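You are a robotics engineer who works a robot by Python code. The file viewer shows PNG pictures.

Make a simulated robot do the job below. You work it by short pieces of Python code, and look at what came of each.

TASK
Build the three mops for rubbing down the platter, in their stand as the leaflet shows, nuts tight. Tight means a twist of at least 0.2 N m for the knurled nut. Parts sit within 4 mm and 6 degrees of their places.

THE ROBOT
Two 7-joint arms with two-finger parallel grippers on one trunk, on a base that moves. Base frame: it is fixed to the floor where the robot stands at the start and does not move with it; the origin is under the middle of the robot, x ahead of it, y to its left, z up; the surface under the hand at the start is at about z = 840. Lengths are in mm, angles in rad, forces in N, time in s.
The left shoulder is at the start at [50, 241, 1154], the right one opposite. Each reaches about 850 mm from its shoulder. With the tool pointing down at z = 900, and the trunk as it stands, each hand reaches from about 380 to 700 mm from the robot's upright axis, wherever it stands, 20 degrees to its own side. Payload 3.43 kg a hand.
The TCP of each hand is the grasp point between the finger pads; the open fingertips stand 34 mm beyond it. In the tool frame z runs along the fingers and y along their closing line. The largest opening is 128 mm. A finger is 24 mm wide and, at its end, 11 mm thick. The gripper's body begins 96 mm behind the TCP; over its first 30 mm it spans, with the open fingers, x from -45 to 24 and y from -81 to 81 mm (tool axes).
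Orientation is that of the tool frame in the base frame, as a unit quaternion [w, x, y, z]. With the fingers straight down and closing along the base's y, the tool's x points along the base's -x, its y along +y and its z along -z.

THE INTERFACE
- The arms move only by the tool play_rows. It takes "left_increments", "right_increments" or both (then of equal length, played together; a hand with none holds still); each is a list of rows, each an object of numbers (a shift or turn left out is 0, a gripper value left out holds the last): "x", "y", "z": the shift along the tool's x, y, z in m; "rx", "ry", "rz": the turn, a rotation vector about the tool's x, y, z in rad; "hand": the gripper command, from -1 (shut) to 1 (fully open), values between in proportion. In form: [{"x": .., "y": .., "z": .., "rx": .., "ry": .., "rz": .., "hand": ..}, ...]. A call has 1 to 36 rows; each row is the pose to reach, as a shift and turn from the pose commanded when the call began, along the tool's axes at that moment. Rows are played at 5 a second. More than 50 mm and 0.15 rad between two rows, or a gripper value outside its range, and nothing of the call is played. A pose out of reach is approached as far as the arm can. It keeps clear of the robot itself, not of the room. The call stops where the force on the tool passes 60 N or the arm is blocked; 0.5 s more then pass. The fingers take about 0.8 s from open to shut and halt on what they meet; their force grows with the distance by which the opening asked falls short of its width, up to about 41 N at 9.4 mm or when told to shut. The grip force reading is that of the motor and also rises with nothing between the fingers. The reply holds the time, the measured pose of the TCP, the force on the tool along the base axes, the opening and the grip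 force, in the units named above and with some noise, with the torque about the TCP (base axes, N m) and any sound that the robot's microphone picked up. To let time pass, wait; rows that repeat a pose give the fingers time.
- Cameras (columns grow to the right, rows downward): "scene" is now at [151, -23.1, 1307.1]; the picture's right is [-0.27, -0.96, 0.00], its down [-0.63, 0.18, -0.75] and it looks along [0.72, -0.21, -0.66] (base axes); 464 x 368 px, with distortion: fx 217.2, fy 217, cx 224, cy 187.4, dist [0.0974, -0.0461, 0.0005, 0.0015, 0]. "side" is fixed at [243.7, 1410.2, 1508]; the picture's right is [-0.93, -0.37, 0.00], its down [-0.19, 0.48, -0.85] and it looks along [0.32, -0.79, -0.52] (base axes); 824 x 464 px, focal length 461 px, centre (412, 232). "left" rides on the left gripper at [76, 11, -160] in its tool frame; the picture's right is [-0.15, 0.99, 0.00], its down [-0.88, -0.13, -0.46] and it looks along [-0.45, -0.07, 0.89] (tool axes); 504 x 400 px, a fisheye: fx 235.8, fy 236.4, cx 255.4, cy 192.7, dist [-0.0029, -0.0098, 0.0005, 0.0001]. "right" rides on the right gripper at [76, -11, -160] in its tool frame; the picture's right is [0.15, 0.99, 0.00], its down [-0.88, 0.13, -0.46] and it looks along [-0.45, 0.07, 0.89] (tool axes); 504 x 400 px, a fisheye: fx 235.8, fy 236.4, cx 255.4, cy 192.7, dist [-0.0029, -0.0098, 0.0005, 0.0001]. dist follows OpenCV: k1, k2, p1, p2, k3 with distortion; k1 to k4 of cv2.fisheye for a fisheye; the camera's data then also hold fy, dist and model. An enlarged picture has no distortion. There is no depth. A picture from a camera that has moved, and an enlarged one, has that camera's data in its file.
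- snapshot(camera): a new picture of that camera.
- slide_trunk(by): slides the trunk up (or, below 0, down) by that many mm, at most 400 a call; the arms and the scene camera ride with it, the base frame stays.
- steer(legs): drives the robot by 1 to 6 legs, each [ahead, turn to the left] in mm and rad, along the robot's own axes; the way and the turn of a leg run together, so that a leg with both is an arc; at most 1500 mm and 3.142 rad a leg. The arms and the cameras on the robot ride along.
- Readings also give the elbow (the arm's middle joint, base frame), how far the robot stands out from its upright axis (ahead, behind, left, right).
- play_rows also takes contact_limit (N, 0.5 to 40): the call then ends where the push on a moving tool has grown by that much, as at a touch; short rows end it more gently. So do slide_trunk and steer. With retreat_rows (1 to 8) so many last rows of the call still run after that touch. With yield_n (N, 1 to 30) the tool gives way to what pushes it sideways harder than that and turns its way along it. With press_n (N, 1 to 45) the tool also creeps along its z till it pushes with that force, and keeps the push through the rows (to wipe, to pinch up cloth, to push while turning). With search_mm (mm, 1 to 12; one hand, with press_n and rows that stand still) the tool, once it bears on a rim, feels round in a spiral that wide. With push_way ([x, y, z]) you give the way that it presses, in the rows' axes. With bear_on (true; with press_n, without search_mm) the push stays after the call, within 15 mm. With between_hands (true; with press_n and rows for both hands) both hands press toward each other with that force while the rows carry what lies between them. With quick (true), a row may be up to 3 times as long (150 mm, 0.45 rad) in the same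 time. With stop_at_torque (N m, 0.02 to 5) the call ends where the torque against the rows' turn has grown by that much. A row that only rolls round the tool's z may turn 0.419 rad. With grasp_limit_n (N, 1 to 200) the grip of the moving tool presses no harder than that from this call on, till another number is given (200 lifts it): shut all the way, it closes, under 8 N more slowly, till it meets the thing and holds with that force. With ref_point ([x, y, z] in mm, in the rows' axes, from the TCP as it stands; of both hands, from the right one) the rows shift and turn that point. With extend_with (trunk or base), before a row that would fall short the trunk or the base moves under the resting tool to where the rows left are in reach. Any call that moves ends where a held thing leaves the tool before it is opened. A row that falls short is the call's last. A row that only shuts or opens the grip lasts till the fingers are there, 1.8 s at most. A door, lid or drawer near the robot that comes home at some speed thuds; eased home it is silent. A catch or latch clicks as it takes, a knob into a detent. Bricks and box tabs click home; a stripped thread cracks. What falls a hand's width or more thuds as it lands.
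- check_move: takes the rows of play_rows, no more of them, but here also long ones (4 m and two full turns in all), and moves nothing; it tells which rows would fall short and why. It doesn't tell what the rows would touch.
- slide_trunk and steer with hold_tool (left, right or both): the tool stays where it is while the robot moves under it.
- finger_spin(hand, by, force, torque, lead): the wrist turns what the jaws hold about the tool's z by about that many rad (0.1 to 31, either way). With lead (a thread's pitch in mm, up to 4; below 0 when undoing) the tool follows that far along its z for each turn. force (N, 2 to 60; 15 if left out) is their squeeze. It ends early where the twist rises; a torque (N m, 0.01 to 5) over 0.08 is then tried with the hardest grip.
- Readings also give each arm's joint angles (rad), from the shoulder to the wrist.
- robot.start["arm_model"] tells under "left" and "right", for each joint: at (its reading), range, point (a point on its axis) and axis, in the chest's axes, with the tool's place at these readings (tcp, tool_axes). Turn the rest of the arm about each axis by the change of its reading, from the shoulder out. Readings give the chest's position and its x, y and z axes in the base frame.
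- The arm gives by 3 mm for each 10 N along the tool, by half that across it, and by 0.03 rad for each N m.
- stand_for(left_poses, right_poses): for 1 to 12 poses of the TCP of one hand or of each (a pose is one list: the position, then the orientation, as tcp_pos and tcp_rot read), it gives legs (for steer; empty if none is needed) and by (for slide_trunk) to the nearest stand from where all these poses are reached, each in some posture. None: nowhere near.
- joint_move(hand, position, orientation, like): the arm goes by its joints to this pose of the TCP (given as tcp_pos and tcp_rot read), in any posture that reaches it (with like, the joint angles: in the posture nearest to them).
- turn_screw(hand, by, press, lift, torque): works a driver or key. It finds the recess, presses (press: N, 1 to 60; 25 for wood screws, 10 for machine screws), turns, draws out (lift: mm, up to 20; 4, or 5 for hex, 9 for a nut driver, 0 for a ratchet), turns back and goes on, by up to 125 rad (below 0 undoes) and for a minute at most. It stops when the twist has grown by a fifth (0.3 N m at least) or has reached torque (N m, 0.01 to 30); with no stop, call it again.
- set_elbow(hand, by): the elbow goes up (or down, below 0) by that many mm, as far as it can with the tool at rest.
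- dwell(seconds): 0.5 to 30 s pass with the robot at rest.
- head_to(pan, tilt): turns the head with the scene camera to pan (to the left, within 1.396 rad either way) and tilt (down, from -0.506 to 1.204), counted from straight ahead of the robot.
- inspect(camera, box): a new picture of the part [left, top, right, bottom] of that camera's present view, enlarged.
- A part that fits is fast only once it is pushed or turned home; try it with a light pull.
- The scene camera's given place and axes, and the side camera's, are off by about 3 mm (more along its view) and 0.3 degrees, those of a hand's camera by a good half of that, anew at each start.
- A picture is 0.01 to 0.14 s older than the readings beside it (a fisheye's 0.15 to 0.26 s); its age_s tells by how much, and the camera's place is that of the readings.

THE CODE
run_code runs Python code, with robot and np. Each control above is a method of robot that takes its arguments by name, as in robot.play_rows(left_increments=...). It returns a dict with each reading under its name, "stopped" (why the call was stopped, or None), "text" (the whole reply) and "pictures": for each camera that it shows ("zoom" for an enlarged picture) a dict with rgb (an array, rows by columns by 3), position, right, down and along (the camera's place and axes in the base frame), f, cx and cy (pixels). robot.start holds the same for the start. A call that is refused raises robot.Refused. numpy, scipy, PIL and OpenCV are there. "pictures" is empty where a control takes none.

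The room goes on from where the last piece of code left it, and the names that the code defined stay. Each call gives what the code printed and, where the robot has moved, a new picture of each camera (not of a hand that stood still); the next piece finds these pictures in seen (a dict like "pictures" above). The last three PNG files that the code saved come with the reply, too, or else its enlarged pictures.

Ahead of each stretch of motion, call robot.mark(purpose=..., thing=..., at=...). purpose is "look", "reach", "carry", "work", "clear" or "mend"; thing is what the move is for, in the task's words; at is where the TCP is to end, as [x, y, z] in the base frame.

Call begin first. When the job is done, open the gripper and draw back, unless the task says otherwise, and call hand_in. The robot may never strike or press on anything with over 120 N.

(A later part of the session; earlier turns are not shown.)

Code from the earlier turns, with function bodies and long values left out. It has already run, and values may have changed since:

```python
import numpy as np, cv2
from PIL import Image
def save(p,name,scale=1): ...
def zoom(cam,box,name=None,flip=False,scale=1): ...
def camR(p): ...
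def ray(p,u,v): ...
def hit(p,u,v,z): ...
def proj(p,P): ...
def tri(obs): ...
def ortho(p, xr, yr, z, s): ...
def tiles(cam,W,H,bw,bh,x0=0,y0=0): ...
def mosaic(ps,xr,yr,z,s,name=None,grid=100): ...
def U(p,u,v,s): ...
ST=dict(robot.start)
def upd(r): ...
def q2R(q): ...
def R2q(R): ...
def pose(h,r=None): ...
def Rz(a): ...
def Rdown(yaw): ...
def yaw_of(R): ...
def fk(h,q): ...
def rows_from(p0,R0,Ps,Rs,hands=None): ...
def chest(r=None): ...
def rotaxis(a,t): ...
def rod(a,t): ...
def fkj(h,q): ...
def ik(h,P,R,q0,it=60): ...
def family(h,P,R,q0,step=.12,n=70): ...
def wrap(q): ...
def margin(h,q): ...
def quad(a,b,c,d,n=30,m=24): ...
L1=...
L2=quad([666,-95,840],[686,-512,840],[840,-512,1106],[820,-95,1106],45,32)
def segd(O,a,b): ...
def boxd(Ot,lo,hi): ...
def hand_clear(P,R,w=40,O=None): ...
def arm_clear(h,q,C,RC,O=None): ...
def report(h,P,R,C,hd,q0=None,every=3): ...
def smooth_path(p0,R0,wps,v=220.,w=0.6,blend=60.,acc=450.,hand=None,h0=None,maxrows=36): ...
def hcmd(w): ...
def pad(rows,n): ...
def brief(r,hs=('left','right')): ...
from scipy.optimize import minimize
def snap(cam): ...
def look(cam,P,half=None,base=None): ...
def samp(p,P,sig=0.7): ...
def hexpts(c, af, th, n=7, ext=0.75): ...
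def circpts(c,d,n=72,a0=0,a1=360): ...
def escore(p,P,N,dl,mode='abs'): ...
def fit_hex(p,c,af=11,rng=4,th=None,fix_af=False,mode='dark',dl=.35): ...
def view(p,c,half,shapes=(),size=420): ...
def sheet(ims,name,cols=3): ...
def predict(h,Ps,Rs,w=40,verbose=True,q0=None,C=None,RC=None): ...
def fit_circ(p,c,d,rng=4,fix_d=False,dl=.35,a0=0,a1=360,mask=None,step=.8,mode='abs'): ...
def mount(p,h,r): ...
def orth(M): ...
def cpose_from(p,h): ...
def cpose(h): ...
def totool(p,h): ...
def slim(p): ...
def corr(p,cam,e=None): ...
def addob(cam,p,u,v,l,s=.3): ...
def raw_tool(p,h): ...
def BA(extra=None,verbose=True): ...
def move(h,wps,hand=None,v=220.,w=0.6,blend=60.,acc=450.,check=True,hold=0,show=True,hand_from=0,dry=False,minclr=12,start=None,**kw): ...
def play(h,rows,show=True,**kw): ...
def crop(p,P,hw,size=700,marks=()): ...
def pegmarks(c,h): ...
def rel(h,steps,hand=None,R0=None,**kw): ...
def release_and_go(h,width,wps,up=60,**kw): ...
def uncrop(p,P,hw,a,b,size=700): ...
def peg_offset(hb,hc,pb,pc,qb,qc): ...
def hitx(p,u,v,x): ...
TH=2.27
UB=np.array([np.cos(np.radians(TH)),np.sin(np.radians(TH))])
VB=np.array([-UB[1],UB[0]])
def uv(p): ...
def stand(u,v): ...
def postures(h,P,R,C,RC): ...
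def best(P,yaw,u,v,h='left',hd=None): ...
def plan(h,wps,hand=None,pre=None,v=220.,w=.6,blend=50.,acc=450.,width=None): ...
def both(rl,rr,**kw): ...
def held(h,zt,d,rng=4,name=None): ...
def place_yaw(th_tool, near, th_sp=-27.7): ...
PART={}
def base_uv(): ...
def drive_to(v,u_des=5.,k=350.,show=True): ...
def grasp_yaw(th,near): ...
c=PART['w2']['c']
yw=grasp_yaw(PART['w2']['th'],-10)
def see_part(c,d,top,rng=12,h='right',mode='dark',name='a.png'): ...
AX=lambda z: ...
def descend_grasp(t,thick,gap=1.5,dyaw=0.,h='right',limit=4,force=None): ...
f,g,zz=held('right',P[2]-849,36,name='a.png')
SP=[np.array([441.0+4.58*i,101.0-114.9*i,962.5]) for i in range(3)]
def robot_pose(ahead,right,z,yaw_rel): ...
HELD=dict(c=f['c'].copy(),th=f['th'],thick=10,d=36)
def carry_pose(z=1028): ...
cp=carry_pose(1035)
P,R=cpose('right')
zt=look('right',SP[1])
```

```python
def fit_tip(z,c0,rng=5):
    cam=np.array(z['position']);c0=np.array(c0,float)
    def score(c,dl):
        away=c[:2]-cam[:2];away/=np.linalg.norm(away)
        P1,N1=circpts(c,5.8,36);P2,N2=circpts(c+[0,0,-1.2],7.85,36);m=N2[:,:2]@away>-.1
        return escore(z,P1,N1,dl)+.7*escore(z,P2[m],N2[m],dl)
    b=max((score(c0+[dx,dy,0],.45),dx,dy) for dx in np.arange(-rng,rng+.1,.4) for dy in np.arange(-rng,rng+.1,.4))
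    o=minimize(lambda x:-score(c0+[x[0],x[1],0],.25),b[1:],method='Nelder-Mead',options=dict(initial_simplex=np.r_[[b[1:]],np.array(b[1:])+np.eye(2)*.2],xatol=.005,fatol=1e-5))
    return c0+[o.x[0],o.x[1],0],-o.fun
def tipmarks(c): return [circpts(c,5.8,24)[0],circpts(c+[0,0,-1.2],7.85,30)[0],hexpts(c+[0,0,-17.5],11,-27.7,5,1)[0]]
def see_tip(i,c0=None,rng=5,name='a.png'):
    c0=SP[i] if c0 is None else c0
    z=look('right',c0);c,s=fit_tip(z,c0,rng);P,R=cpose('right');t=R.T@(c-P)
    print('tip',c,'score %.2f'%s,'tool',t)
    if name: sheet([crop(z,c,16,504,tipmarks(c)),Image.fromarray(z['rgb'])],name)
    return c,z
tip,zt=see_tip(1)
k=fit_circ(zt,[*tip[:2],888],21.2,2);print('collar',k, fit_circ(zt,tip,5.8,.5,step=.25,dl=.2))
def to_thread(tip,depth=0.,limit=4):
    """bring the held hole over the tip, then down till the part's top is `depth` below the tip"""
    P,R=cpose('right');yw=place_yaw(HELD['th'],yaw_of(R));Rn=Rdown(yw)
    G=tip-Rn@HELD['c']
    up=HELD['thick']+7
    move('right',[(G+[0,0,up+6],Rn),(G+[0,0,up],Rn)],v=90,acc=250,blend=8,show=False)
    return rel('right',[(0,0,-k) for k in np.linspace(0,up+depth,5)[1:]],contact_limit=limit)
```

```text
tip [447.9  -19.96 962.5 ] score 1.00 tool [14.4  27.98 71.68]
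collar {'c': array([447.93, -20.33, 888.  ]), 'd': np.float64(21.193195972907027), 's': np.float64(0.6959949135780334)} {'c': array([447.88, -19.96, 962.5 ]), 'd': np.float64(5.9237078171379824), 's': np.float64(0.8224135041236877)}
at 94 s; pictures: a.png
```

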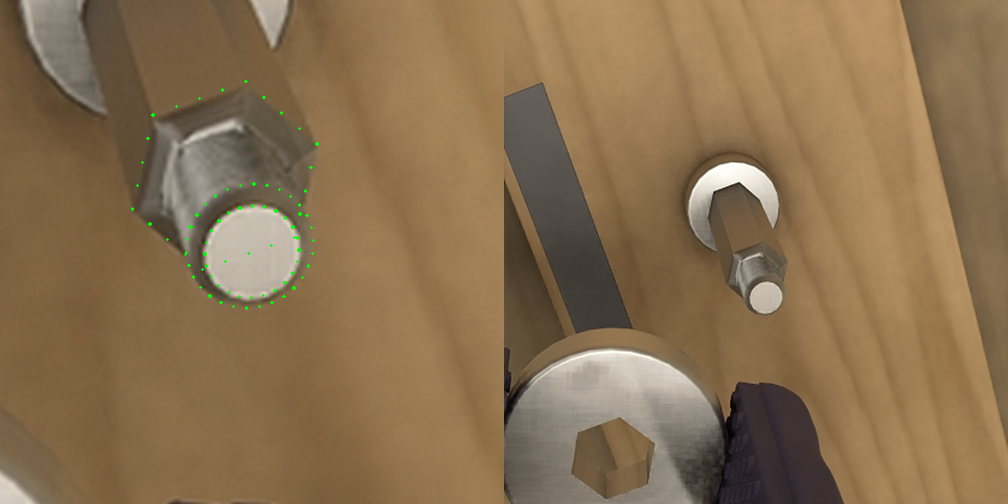

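```python
r=to_thread(tip,depth=1)
def see_inhole(name='a.png',tipz=962.5):
    z=zoom('right',[213,130,297,214]);t=totool(z,'right');P,R=cpose('right')
    zt=P[2]-tipz
    hx=fit_hex(t,HELD['c'],12,.8,th=HELD['th'],mode='abs')
    c,s=fit_tip(t,[HELD['c'][0],HELD['c'][1],zt],2.8)
    print('hole',hx,'tip',c,'s %.2f'%s,'offset',(c-HELD['c']))
    sheet([crop(t,c,14,600,[circpts(c,5.8,24)[0],hexpts(HELD['c'],12,HELD['th'],5,1)[0]]),Image.fromarray(z['rgb'])],name)
    return R@np.r_[(c-HELD['c'])[:2],0]
o=see_inhole();print(o)
```

```text
t 96.5 stopped: None
  right [447.3 -16.9 987.2] yaw 62.3 z-axis [0.08 0.31] w 34.1 gf 40.9 F [0.2, -0.6, -0.5] T [0.0, -0.03, 0.01] 
     q [1.794, 1.26, -1.841, 1.59, -1.506, 1.508, 0.866] elb [542.4, -303.7, 1238.5]
  base [22.5, -497.9, 1.638] chest [23.0, -500.0, 1220.4] out [547.0, 280.0, 574.0, 589.0]
  TEXT: ["right joints allow a turn about the tool's z of: [2.094, -3.84]"]
  cpose [446.85 -17.05 988.53] yaw 62.34 meanF None
hole {'c': array([-1.69,  1.68, 24.86]), 'af': np.float64(11.975851277675705), 'th': np.float64(-28.97836257163472), 's': np.float64(0.6948016881942749)} tip [-0.69 -0.41 26.03] s 0.84 offset [ 0.95 -2.21  1.17]
[-1.52  1.87  0.01]
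at 97 s; pictures: scene, right, side, a.png
```

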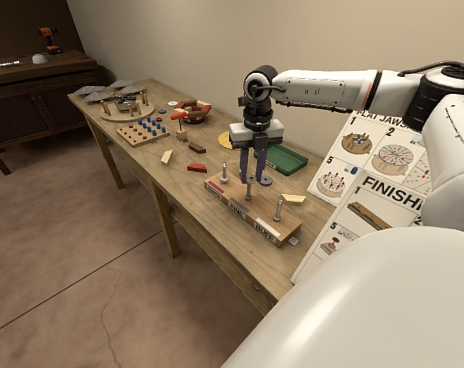

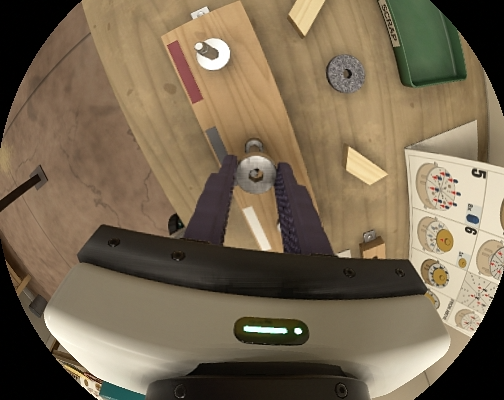

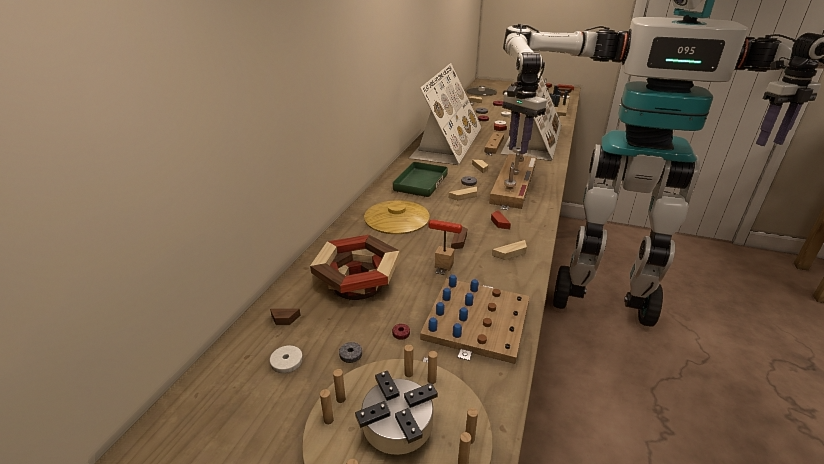

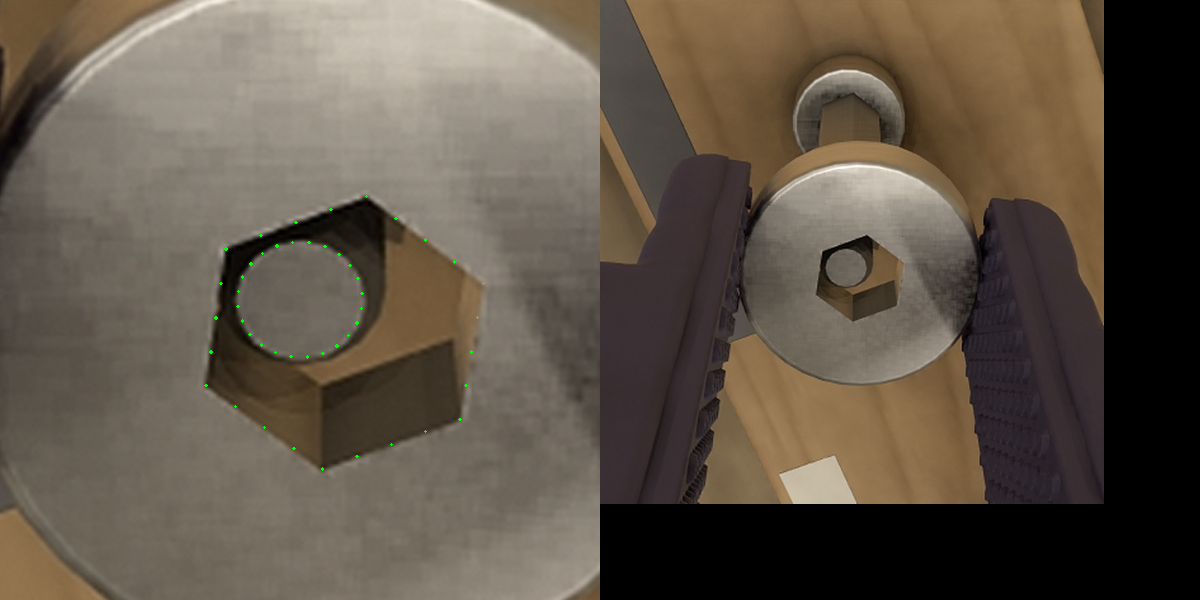

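```python
def slide(o,seat_z,limit=6,extra=2.5,dyaw=0.):
    P,R=cpose('right');D=P[2]-seat_z+extra
    ks=[1.5,4,8,13]+list(np.linspace(13,D,max(2,int(np.ceil((D-13)/9))+1))[1:]) if D>16 else list(np.linspace(0,D,5)[1:])
    r=rel('right',[(o[0],o[1],-k,dyaw) for k in ks],contact_limit=limit)
    print('above seat by %.1f'%(cpose('right')[0][2]-seat_z));return r
r=slide(o,888+HELD['c'][2]+HELD['thick'])
def check_view(i,zc=905,name='a.png',hw=50):
    c=np.array([444.1+4.58*i,96.6-114.9*i,zc]);a=look('scene',c,half=70);b=look('side',c);h=zoom('right',[205,125,305,225])
    sheet([crop(a,c,hw,504),crop(b,c,hw,504),Image.fromarray(h['rgb'])],name)
check_view(1)
```

```text
t 100.3 stopped: stopped in row 11 (right hand): the force on the tool changed by as much as was asked; the commanded pose now lies on the row's line, as far along as the tool got
  right [445.6 -15.7 922.9] yaw 62.3 z-axis [0.08 0.31] w 34.1 gf 40.8 F [0.5, 0.5, 1.1] T [-0.02, -0.03, -0.01] 
     q [1.653, 1.237, -1.871, 1.567, -1.545, 1.346, 0.873] elb [538.7, -294.5, 1224.1]
  base [22.5, -497.9, 1.638] chest [22.9, -500.2, 1220.4] out [548.0, 280.0, 574.0, 587.0]
  TEXT: ["right joints allow a turn about the tool's z of: [2.094, -3.84]", "stopped in row 11 (right hand): the force on the tool changed by as much as was asked; the commanded pose now lies on the row's line, as far along as the tool got"]
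  cpose [444.66 -15.54 921.55] yaw 62.27 meanF None
above seat by -1.3
at 100 s; pictures: scene, right, side, a.png
```

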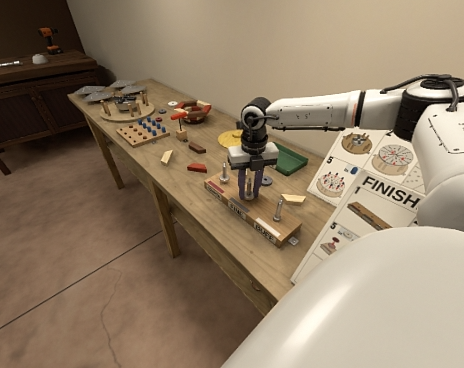

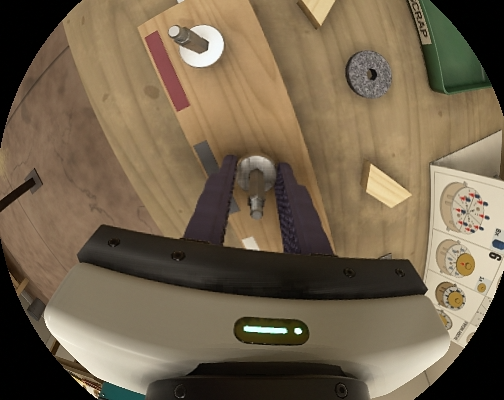

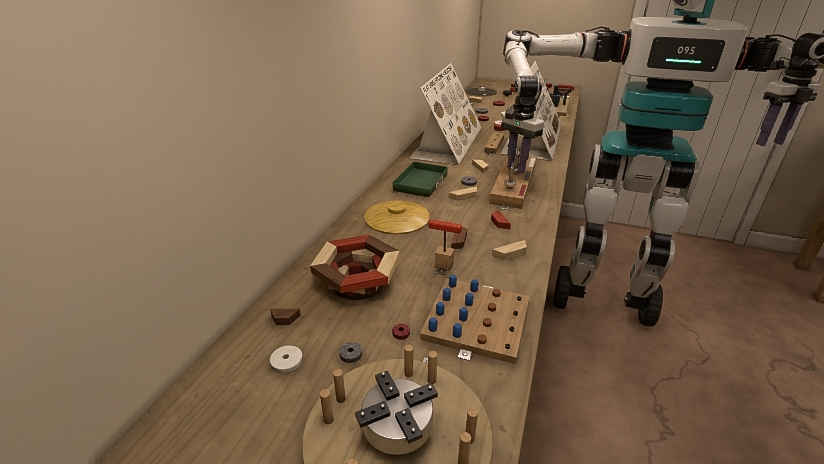

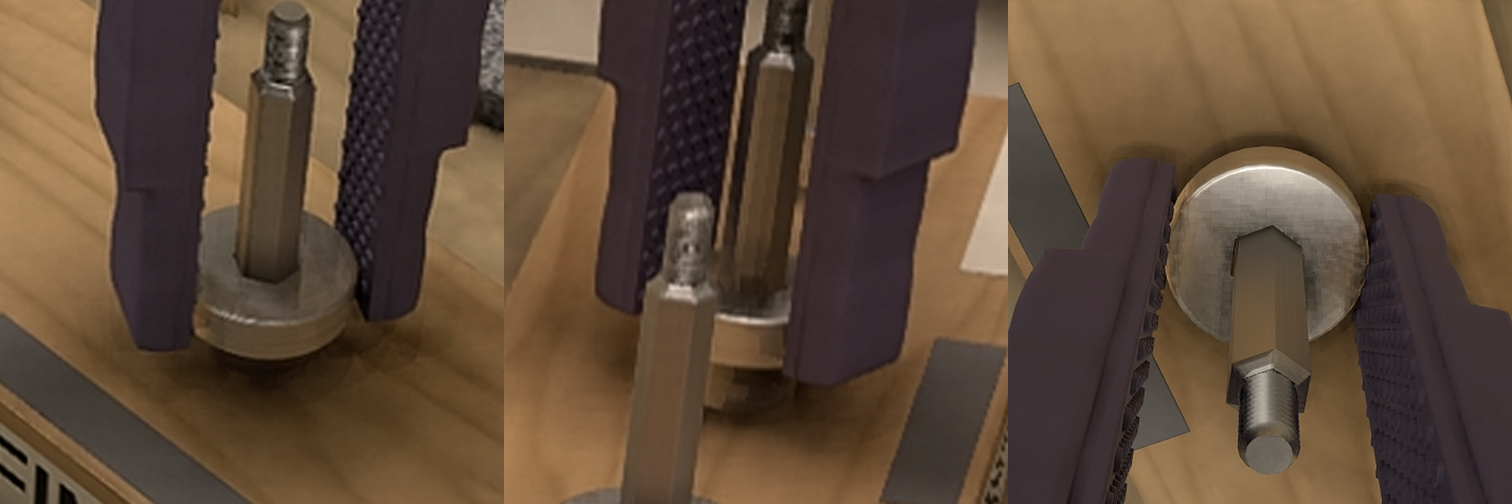

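```python
def bpos(u,v,z): return np.r_[UB*u+VB*v,z]
def lane_pose(yaw=0,z=1050,ahead=370,u=625):
    (u0,v0),e=base_uv();return robot_pose(ahead,u-5,z,yaw)
def drive_check(v,h='right'):
    """clearance of hand and arm from the leaflets along a straight drive"""
    (u0,v0),e=base_uv();C,RC=chest();P,R=cpose(h);q=np.array(ST[h+'_joint angles']);o=[]
    for s in np.linspace(0,1,25):
        d=np.r_[VB*(v-v0)*s,0];o.append((hand_clear(P+d,R,ST[h+'_gripper_width']+10),arm_clear(h,q,C+d,RC)[0]))
    o=np.array(o).min(0);print('drive clearance hand %.0f arm %.0f'%tuple(o));return o.min()
robot.mark(purpose='clear',thing='washer',at=[620,-110,1050])
r=release_and_go('right',52,[lane_pose()],up=105)
check_view(1,name='a.png')
if drive_check(-1040)>40:
    robot.mark(purpose='reach',thing='washer',at=[820,-835,875])
    r=drive_to(-1040,u_des=15)
    P,R=cpose('right');print(P,yaw_of(R))
```

```text
pred: rows 14 hand clr 117 arm clr 59 margin 0.25 [ 1.94  1.52 -1.75  1.36 -1.6   1.76  1.4 ] [ 566. -381. 1230.]
t 104.0 stopped: None
  right [ 618.4  -89.3 1051.1] yaw 3.6 z-axis [ 0.01 -0.34] w 52.5 gf 0.0 F [0.2, 0.6, 1.1] T [0.01, 0.01, -0.01] 
     q [1.855, 1.518, -1.653, 1.344, -1.604, 1.778, 1.398] elb [563.8, -375.8, 1229.4]
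  base [22.5, -497.9, 1.638] chest [23.0, -500.0, 1220.4] out [436.0, 280.0, 574.0, 722.0]
  TEXT: ["right joints allow a turn about the tool's z of: [1.571, -4.363]"]
  cpose [ 617.77  -88.94 1051.03] yaw 3.38 tilt [ 0.03 -0.28]
drive clearance hand 82 arm 63
drive [[-539.481, -0.02]] stopped None t 107.2 -> uv,err (array([   14.55, -1039.09]), np.float64(0.7795259868476836))
[ 655.42 -633.63 1051.37] 2.7156555135893568
at 107 s; pictures: scene, right, left, side, a.png
```

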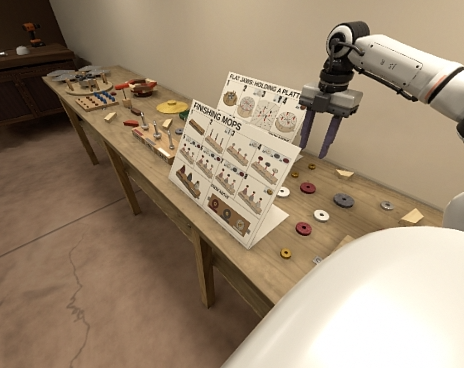

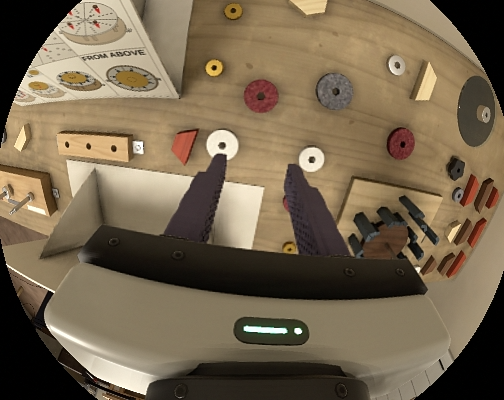

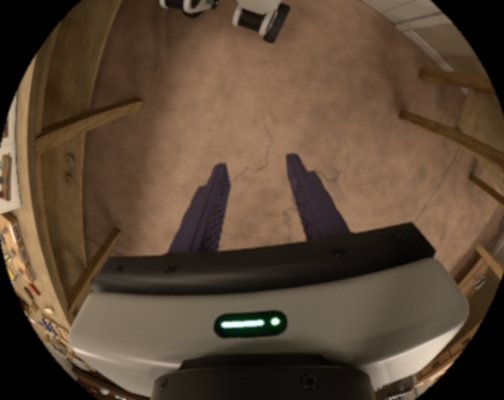

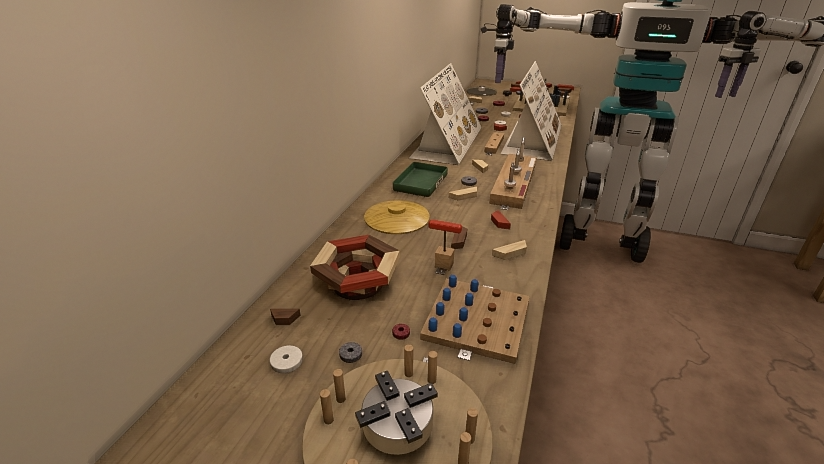

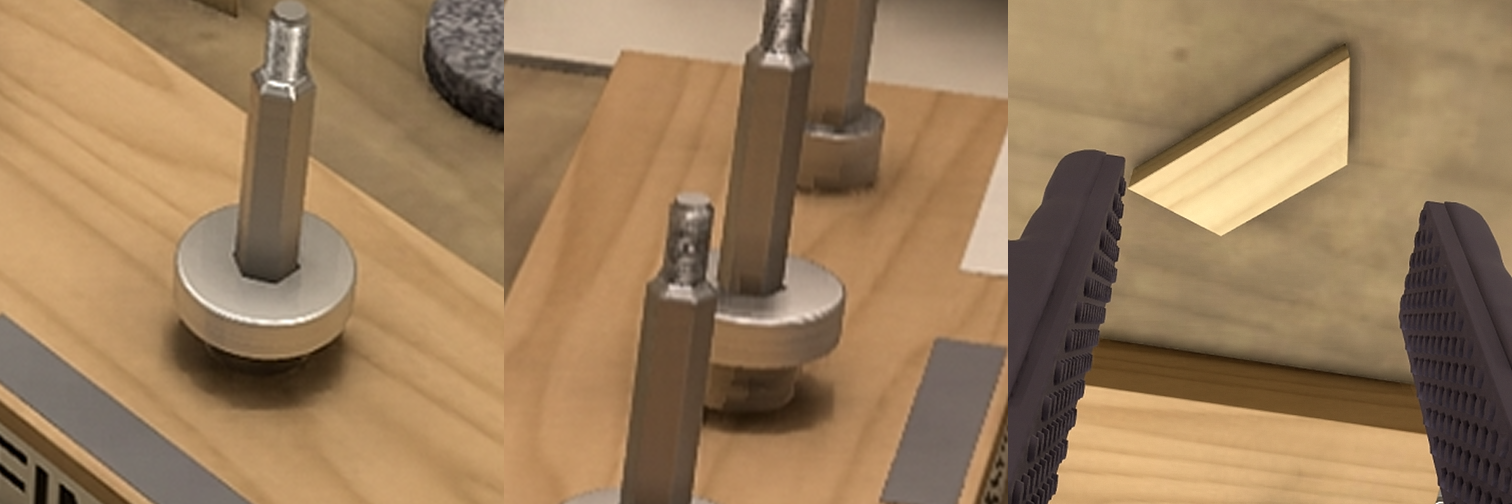

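```python
RV4=snap('right');ims=[]
for nm,(u,v),d,top in[('w3',(396,65),36,849),('G60',(335,91),60,851),('R60',(401,143),60,851),('R52',(261,96),52,851),('W52',(223,144),52,851),('W44',(312,159),44,851),('G36',(458,195),36,851),('n2',(214,68),26,853),('n3',(234,11),26,853),('n1',(290,248),26,853)]:
    c=hit(RV4,u,v,top);z=look('right',c,half=d/2+10,base=RV4)
    if nm[0]=='n':
        g=fit_circ(z,c,8.5,4,mode='abs');f=dict(c=g['c'],th=0,af=1);mk=[circpts(g['c'],g['d'],24)[0],circpts(g['c'],26)[0]]
    else:
        f=fit_hex(z,c,12,5);g=fit_circ(z,f['c'],d-1,1.6);mk=[hexpts(f['c'],f['af'],f['th'])[0],circpts(g['c'],g['d'])[0]]
    PART[nm]=dict(c=f['c'],th=f['th'],d=d);print(nm,f['c'],'uv',uv(f['c']),'af %.2f th %.1f d %.1f'%(f['af'],f['th'],g['d']))
    ims.append(view(z,f['c'],42,mk,330))
sheet(ims,'a.png',5)
zz=zoom('right',[395,120,500,280],'b.png',scale=2)
zsc=zoom('scene',[215,100,345,270],'c.png',scale=2.4)
```

```text
w3 [ 827.59 -843.    849.  ] uv [ 793.55 -875.12] af 11.98 th -27.9 d 35.1
G60 [ 745.02 -745.03  851.  ] uv [ 714.93 -773.95] af 11.99 th -15.4 d 59.0
R60 [ 696.42 -900.17  851.  ] uv [ 660.22 -927.04] af 11.99 th 25.8 d 59.8
R52 [ 709.52 -633.8   851.  ] uv [ 683.86 -661.41] af 12.09 th -1.1 d 51.2
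W52 [ 621.6  -588.92  851.  ] uv [ 597.78 -613.07] af 11.94 th 7.2 d 51.5
W44 [ 626.88 -736.69  851.  ] uv [ 597.2  -760.94] af 11.98 th 15.9 d 43.5
G36 [  635.15 -1138.71   851.  ] uv [  589.55 -1162.97] af 11.90 th -14.7 d 35.4
n2 [ 740.66 -557.19  853.  ] uv [ 718.01 -586.09] af 1.00 th 0.0 d 8.6
n3 [ 834.8  -567.48  853.  ] uv [ 811.67 -600.1 ] af 1.00 th 0.0 d 8.7
n1 [ 437.16 -749.7   853.  ] uv [ 407.12 -766.43] af 1.00 th 0.0 d 8.7
at 107 s; pictures: a.png, b.png, c.png
```

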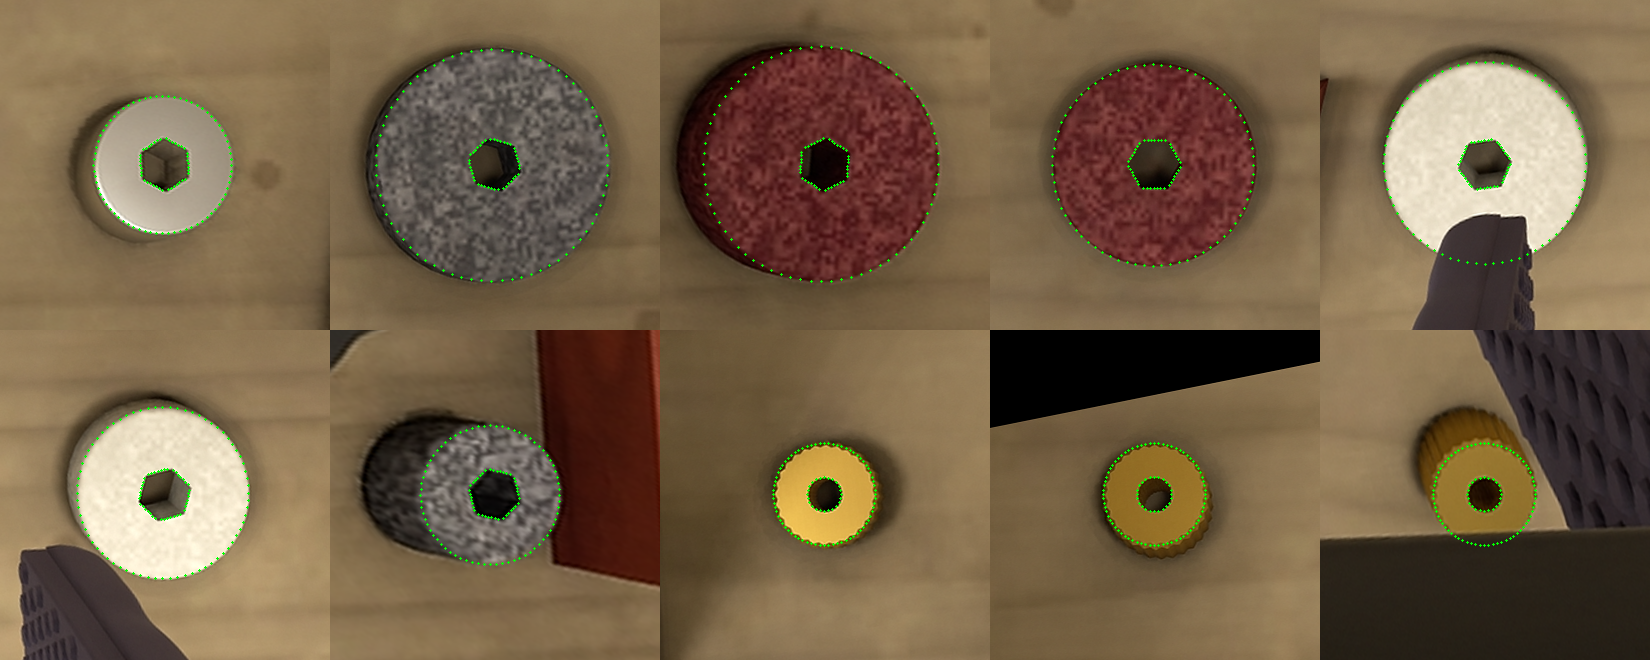

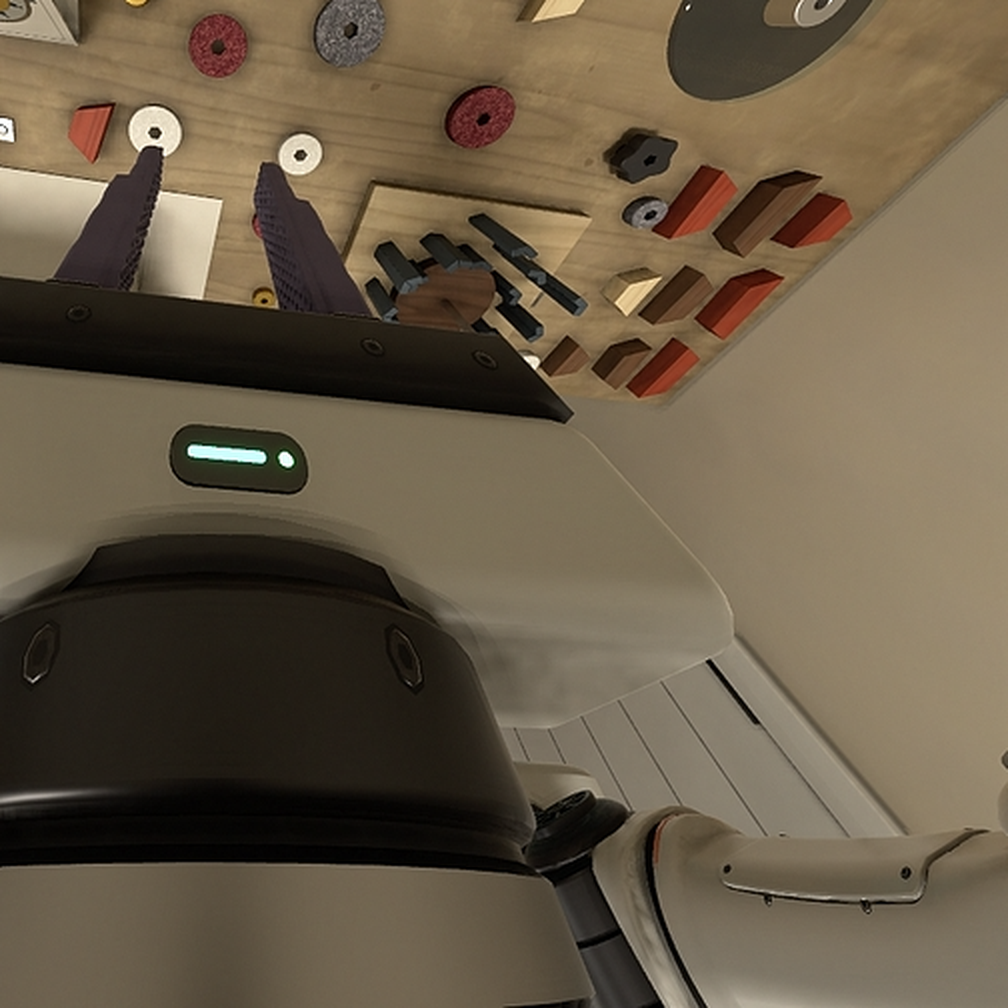

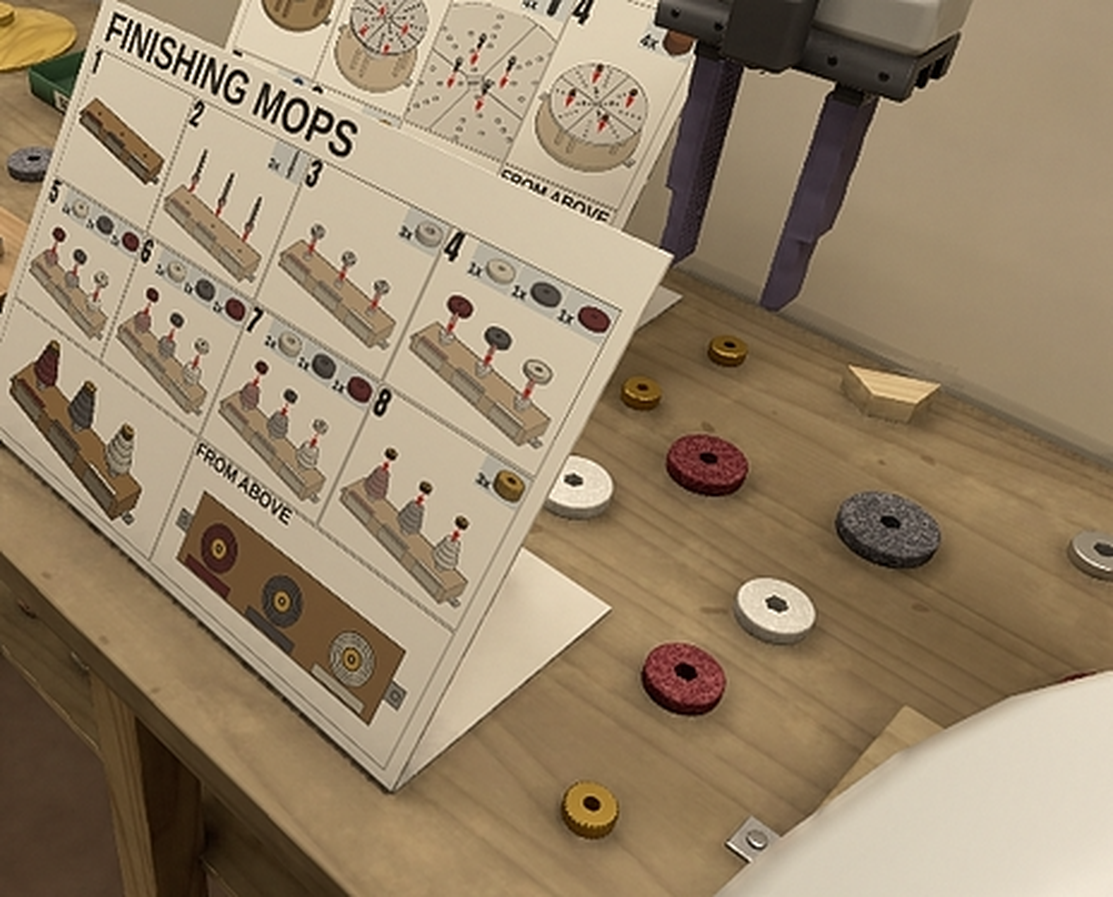

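```python
zsd=zoom('side',[400,50,580,170])
A=tri([U(zsc,672,253,2.4),U(zsd,882,66,1.5)]);print('L1 top right',A,uv(A[0]))
for nm,(u,v) in[('bot right',(392,791)),('base back',(611,608)),('L2 base back',(682,297)),('wall',(700,268)),('wall',(1110,470))]:
    p=hit(*U(zsc,u,v,2.4),840);print(nm,p,uv(p))
for nm,(u,v) in[('L2 bot right',(181,98)),('L1 base back',(264,187))]:
    p=hit(RV4,u,v,840);print(nm,p,uv(p))
WALL=np.r_[quad(bpos(888,-1446,840),bpos(888,1600,840),bpos(888,1600,1400),bpos(888,-1446,1400),200,38),quad(bpos(-600,-1444,840),bpos(888,-1444,840),bpos(888,-1444,1500),bpos(-600,-1444,1500),80,34)]
OBS=np.r_[L1,L2,WALL]
def hand_clear(P,R,w=40,O=None):
    O=OBS if O is None else O
    O=O[np.abs(O-P).max(1)<480]
    if len(O)==0: return 200.
    Ot=(O-P)@R
    return min(boxd(Ot,[-13,-w/2-12,0],[13,w/2+12,34]),boxd(Ot,[-15,-w/2-24,-96],[15,w/2+24,4]),boxd(Ot,[-27,-85,-165],[27,85,-96]),boxd(Ot,[-47,-25,-150],[0,25,-90]),boxd(Ot,[30,-36,-215],[108,14,-140]),segd(Ot,np.array([0,0,-160.]),np.array([0,0,-240.]))-55)
def top_view(c,half=90,top=851,size=600,fing=None,cam='right'):
    z=look(cam,[c[0],c[1],top],half=half);mk=[]
    if fing:
        for yw,w in fing:
            R=Rdown(yw);mk.append(np.array([np.r_[c[:2],top]+R@[x,s*(w/2+y),0] for s in(1,-1) for x in np.linspace(-12,12,9) for y in(0,11)]))
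    return view(z,np.r_[c[:2],top],half,mk,size)
top_view(PART['w3']['c'],fing=[(182,50)]).save('a.png')
c=PART['w3']['c']
move('right',[([745,-790,1020],Rdown(140)),([c[0]+3,c[1]-2,975],Rdown(182.1)),([c[0]+3,c[1]-2,918],Rdown(182.1))],hand=50,blend=[50,30],w=.72,dry=True)
```

```text
L1 top right (array([ 521.36, -678.51, 1106.83]), [2.777471186887735, 2.777471186887957]) [ 494.07 -698.63]
bot right [ 377.89 -680.28  840.  ] [ 350.65 -694.72]
base back [ 570.47 -674.46  840.  ] [ 543.31 -696.52]
L2 base back [ 895.01 -497.98  840.  ] [ 874.58 -533.04]
wall [ 945.31 -481.02  840.  ] [ 925.51 -518.09]
wall [ 938.65 -816.91  840.  ] [ 905.56 -853.45]
L2 bot right [ 686.66 -509.67  840.  ] [ 665.93 -536.47]
L1 base back [ 558.09 -670.56  840.  ] [ 531.1  -692.14]
pred: rows 26 hand clr 37 arm clr 37 margin 0.22 [ 1.84  1.88 -1.93  0.99 -1.58  1.44 -2.44] [  598. -1031.  1193.]
every row is in reach
at 107 s; pictures: scene, side, a.png
```

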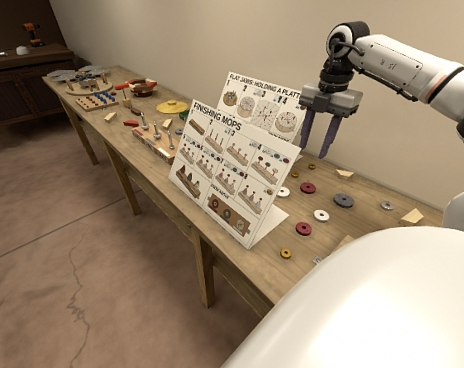

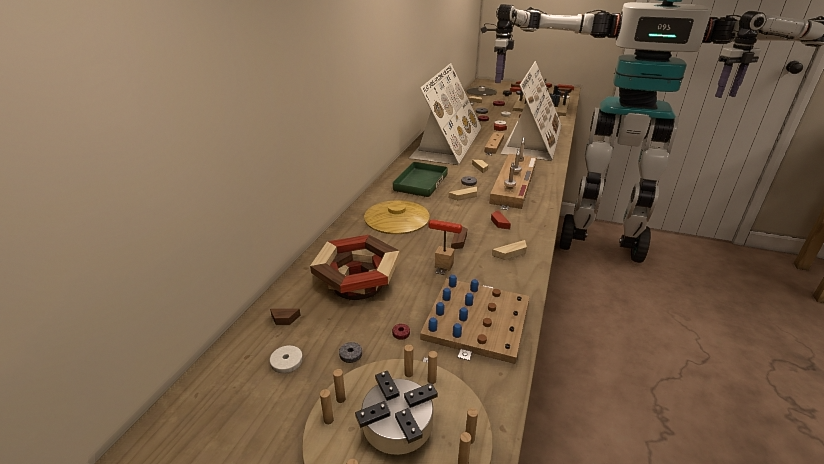

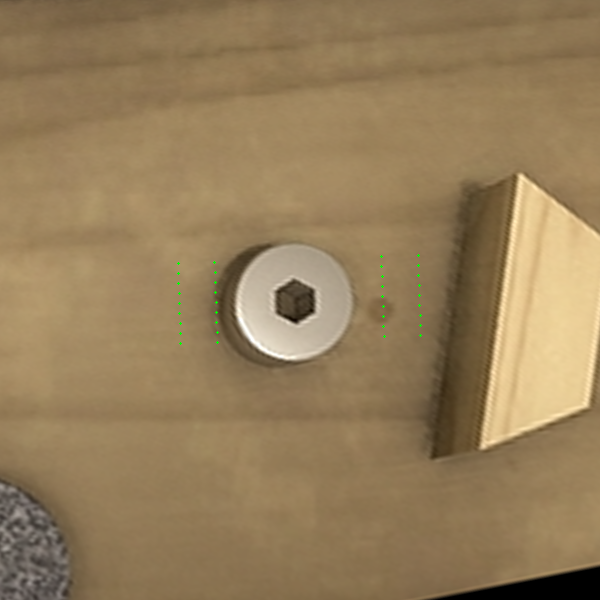

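```python
r=move('right',[([745,-790,1020],Rdown(140)),([c[0]+3,c[1]-2,975],Rdown(182.1)),([c[0]+3,c[1]-2,916],Rdown(182.1))],hand=50,blend=[50,30],w=.72)
f,g,z=see_part(c,36,849)
```

```text
pred: rows 26 hand clr 37 arm clr 37 margin 0.22 [ 1.84  1.88 -1.94  0.98 -1.58  1.44 -2.44] [  598. -1031.  1193.]
t 112.9 stopped: None
  right [ 832.7 -848.3  916.1] yaw -177.9 z-axis [0. 0.] w 50.4 gf 0.1 F [0.5, 0.0, 0.5] T [0.03, 0.01, 0.01] 
     q [1.826, 1.876, -1.927, 0.97, -1.571, 1.436, -2.449] elb [599.5, -1031.8, 1195.5]
  base [55.4, -1038.4, 1.626] chest [55.3, -1037.7, 1219.9] out [393.0, 280.0, 574.0, 834.0]
  cpose [ 831.4  -848.69  916.44] yaw -177.97 tilt [-0.16 -0.17] err [ 0.82 -3.69  0.44]
part {'c': array([ 829.42, -842.68,  849.  ]), 'af': np.float64(12.00733075337919), 'th': np.float64(-27.292977145101638), 's': np.float64(0.8252730369567871)} {'c': array([ 829.41, -842.69,  849.  ]), 'd': np.float64(35.18743729098348), 's': np.float64(0.7412319183349609)} 
 tool [ 1.57  6.27 67.43]
at 113 s; pictures: scene, right, side, a.png
```

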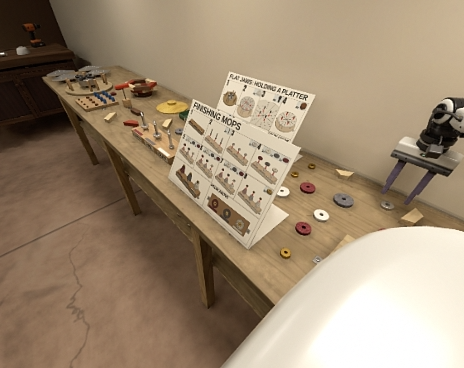

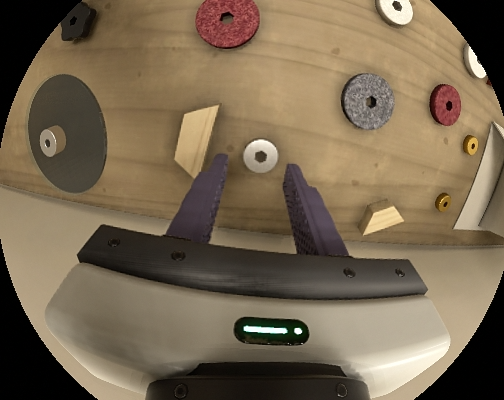

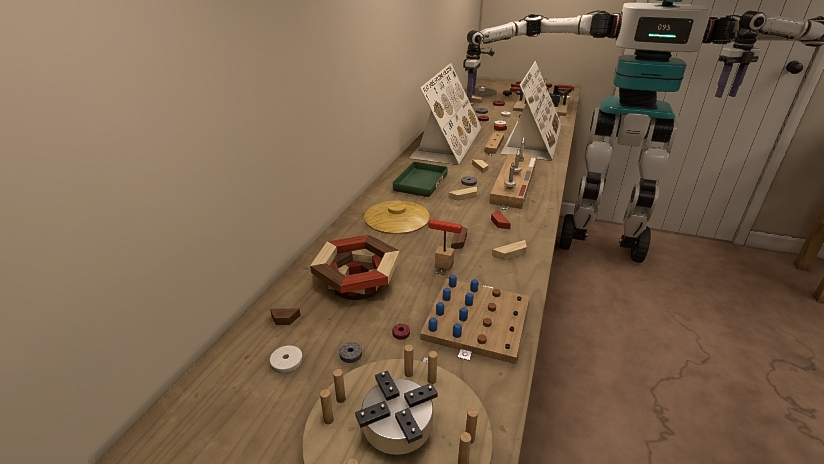

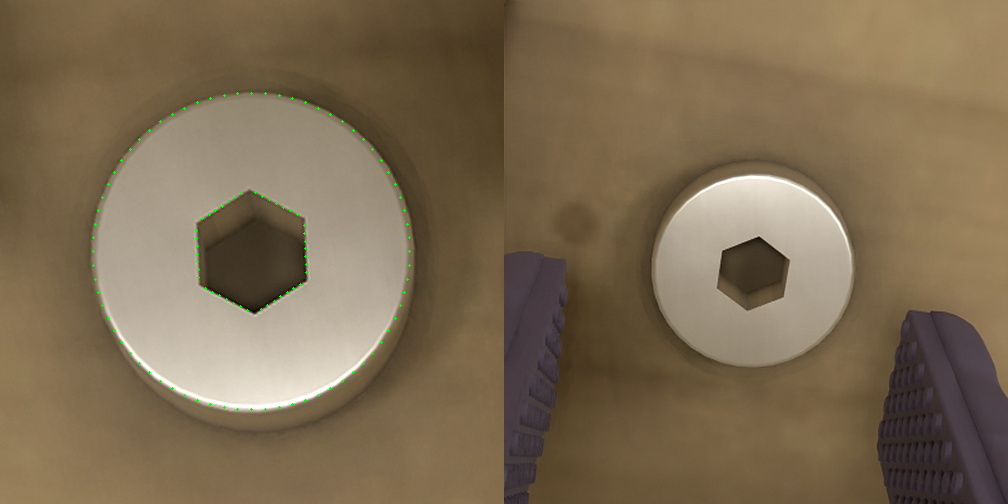

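```python
def grab(f,d,thick,top,gap=2.0,force=None,name='a.png'):
    global HELD
    P,R=cpose('right');t=R.T@(f['c']-P)
    r=descend_grasp(t,thick,gap=gap,force=force)
    if r['stopped'] or abs(r['right_gripper_width']-(d-1.5))>2.5: raise RuntimeError('grasp check')
    P,R=cpose('right');fh,gh,zz=held('right',P[2]-top,d,name=name)
    HELD=dict(c=fh['c'].copy(),th=fh['th'],thick=thick,d=d,af=fh['af']);return r
r=grab(f,36,10,849)
robot.mark(purpose='carry',thing='washer',at=[451,-129,923])
P,R=cpose('right')
yp=place_yaw(HELD['th'],62)
r=move('right',[(P+[-4,0,60],R),([745,-780,1020],Rdown(135)),lane_pose(yp-TH,ahead=410)],blend=[25,50],w=.72)
if drive_check(uv(SP[2])[1]-490)>40:
    r=drive_to(uv(SP[2])[1]-490,u_des=8)
    P,R=cpose('right');print(P,yaw_of(R),R.T@(SP[2]-P))
```

```text
shift [2.47 4.38] 41.93082920141019
t 116.0 stopped: None
  right [ 830.1 -844.   875.8] yaw -177.9 z-axis [0. 0.] w 34.2 gf 41.6 F [0.6, -0.2, 0.1] T [-0.01, -0.01, -0.01] 
     q [1.843, 1.836, -2.129, 0.93, -1.449, 1.293, -2.459] elb [600.0, -1019.6, 1192.1]
  base [55.4, -1038.4, 1.626] chest [55.3, -1037.7, 1219.9] out [393.0, 280.0, 574.0, 832.0]
  TEXT: ["right joints allow a turn about the tool's z of: [5.411, -0.524]"]
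  cpose [ 829.5  -844.28  875.03]
held {'c': array([-1.04,  1.69, 26.03]), 'af': np.float64(12.015941637264241), 'th': np.float64(29.515431874394523), 's': np.float64(0.748646080493927)} {'c': array([-1.01,  1.72, 26.03]), 'd': np.float64(35.16033241923613), 's': np.float64(0.7209814786911011)}
pred: rows 19 hand clr 38 arm clr 38 margin 0.25 [ 1.78  1.39 -1.61  1.2  -1.6   1.74  0.33] [ 590. -885. 1235.]
t 120.2 stopped: None
  right [ 651.1 -594.2 1050.7] yaw 62.7 z-axis [0. 0.] w 34.2 gf 40.7 F [-0.3, -0.8, 0.3] T [-0.01, -0.02, 0.0] 
     q [1.733, 1.388, -1.55, 1.201, -1.609, 1.749, 0.339] elb [589.7, -884.1, 1236.6]
  base [55.4, -1038.4, 1.626] chest [54.9, -1038.7, 1221.9] out [506.0, 280.0, 574.0, 686.0]
  cpose [ 649.87 -594.19 1049.59] yaw 62.66 tilt [-0.03  0.1 ] err [-2.79  1.17 -0.41]
drive clearance hand 59 arm 68
drive [[403.53, -0.01]] stopped None t 122.8 -> uv,err (array([  10.62, -640.92]), np.float64(0.29769999829656113))
[ 633.53 -200.78 1050.12] 62.23591094577505 [ -21.9  -195.52   88.19]
at 123 s; pictures: scene, right, left, side, a.png
```

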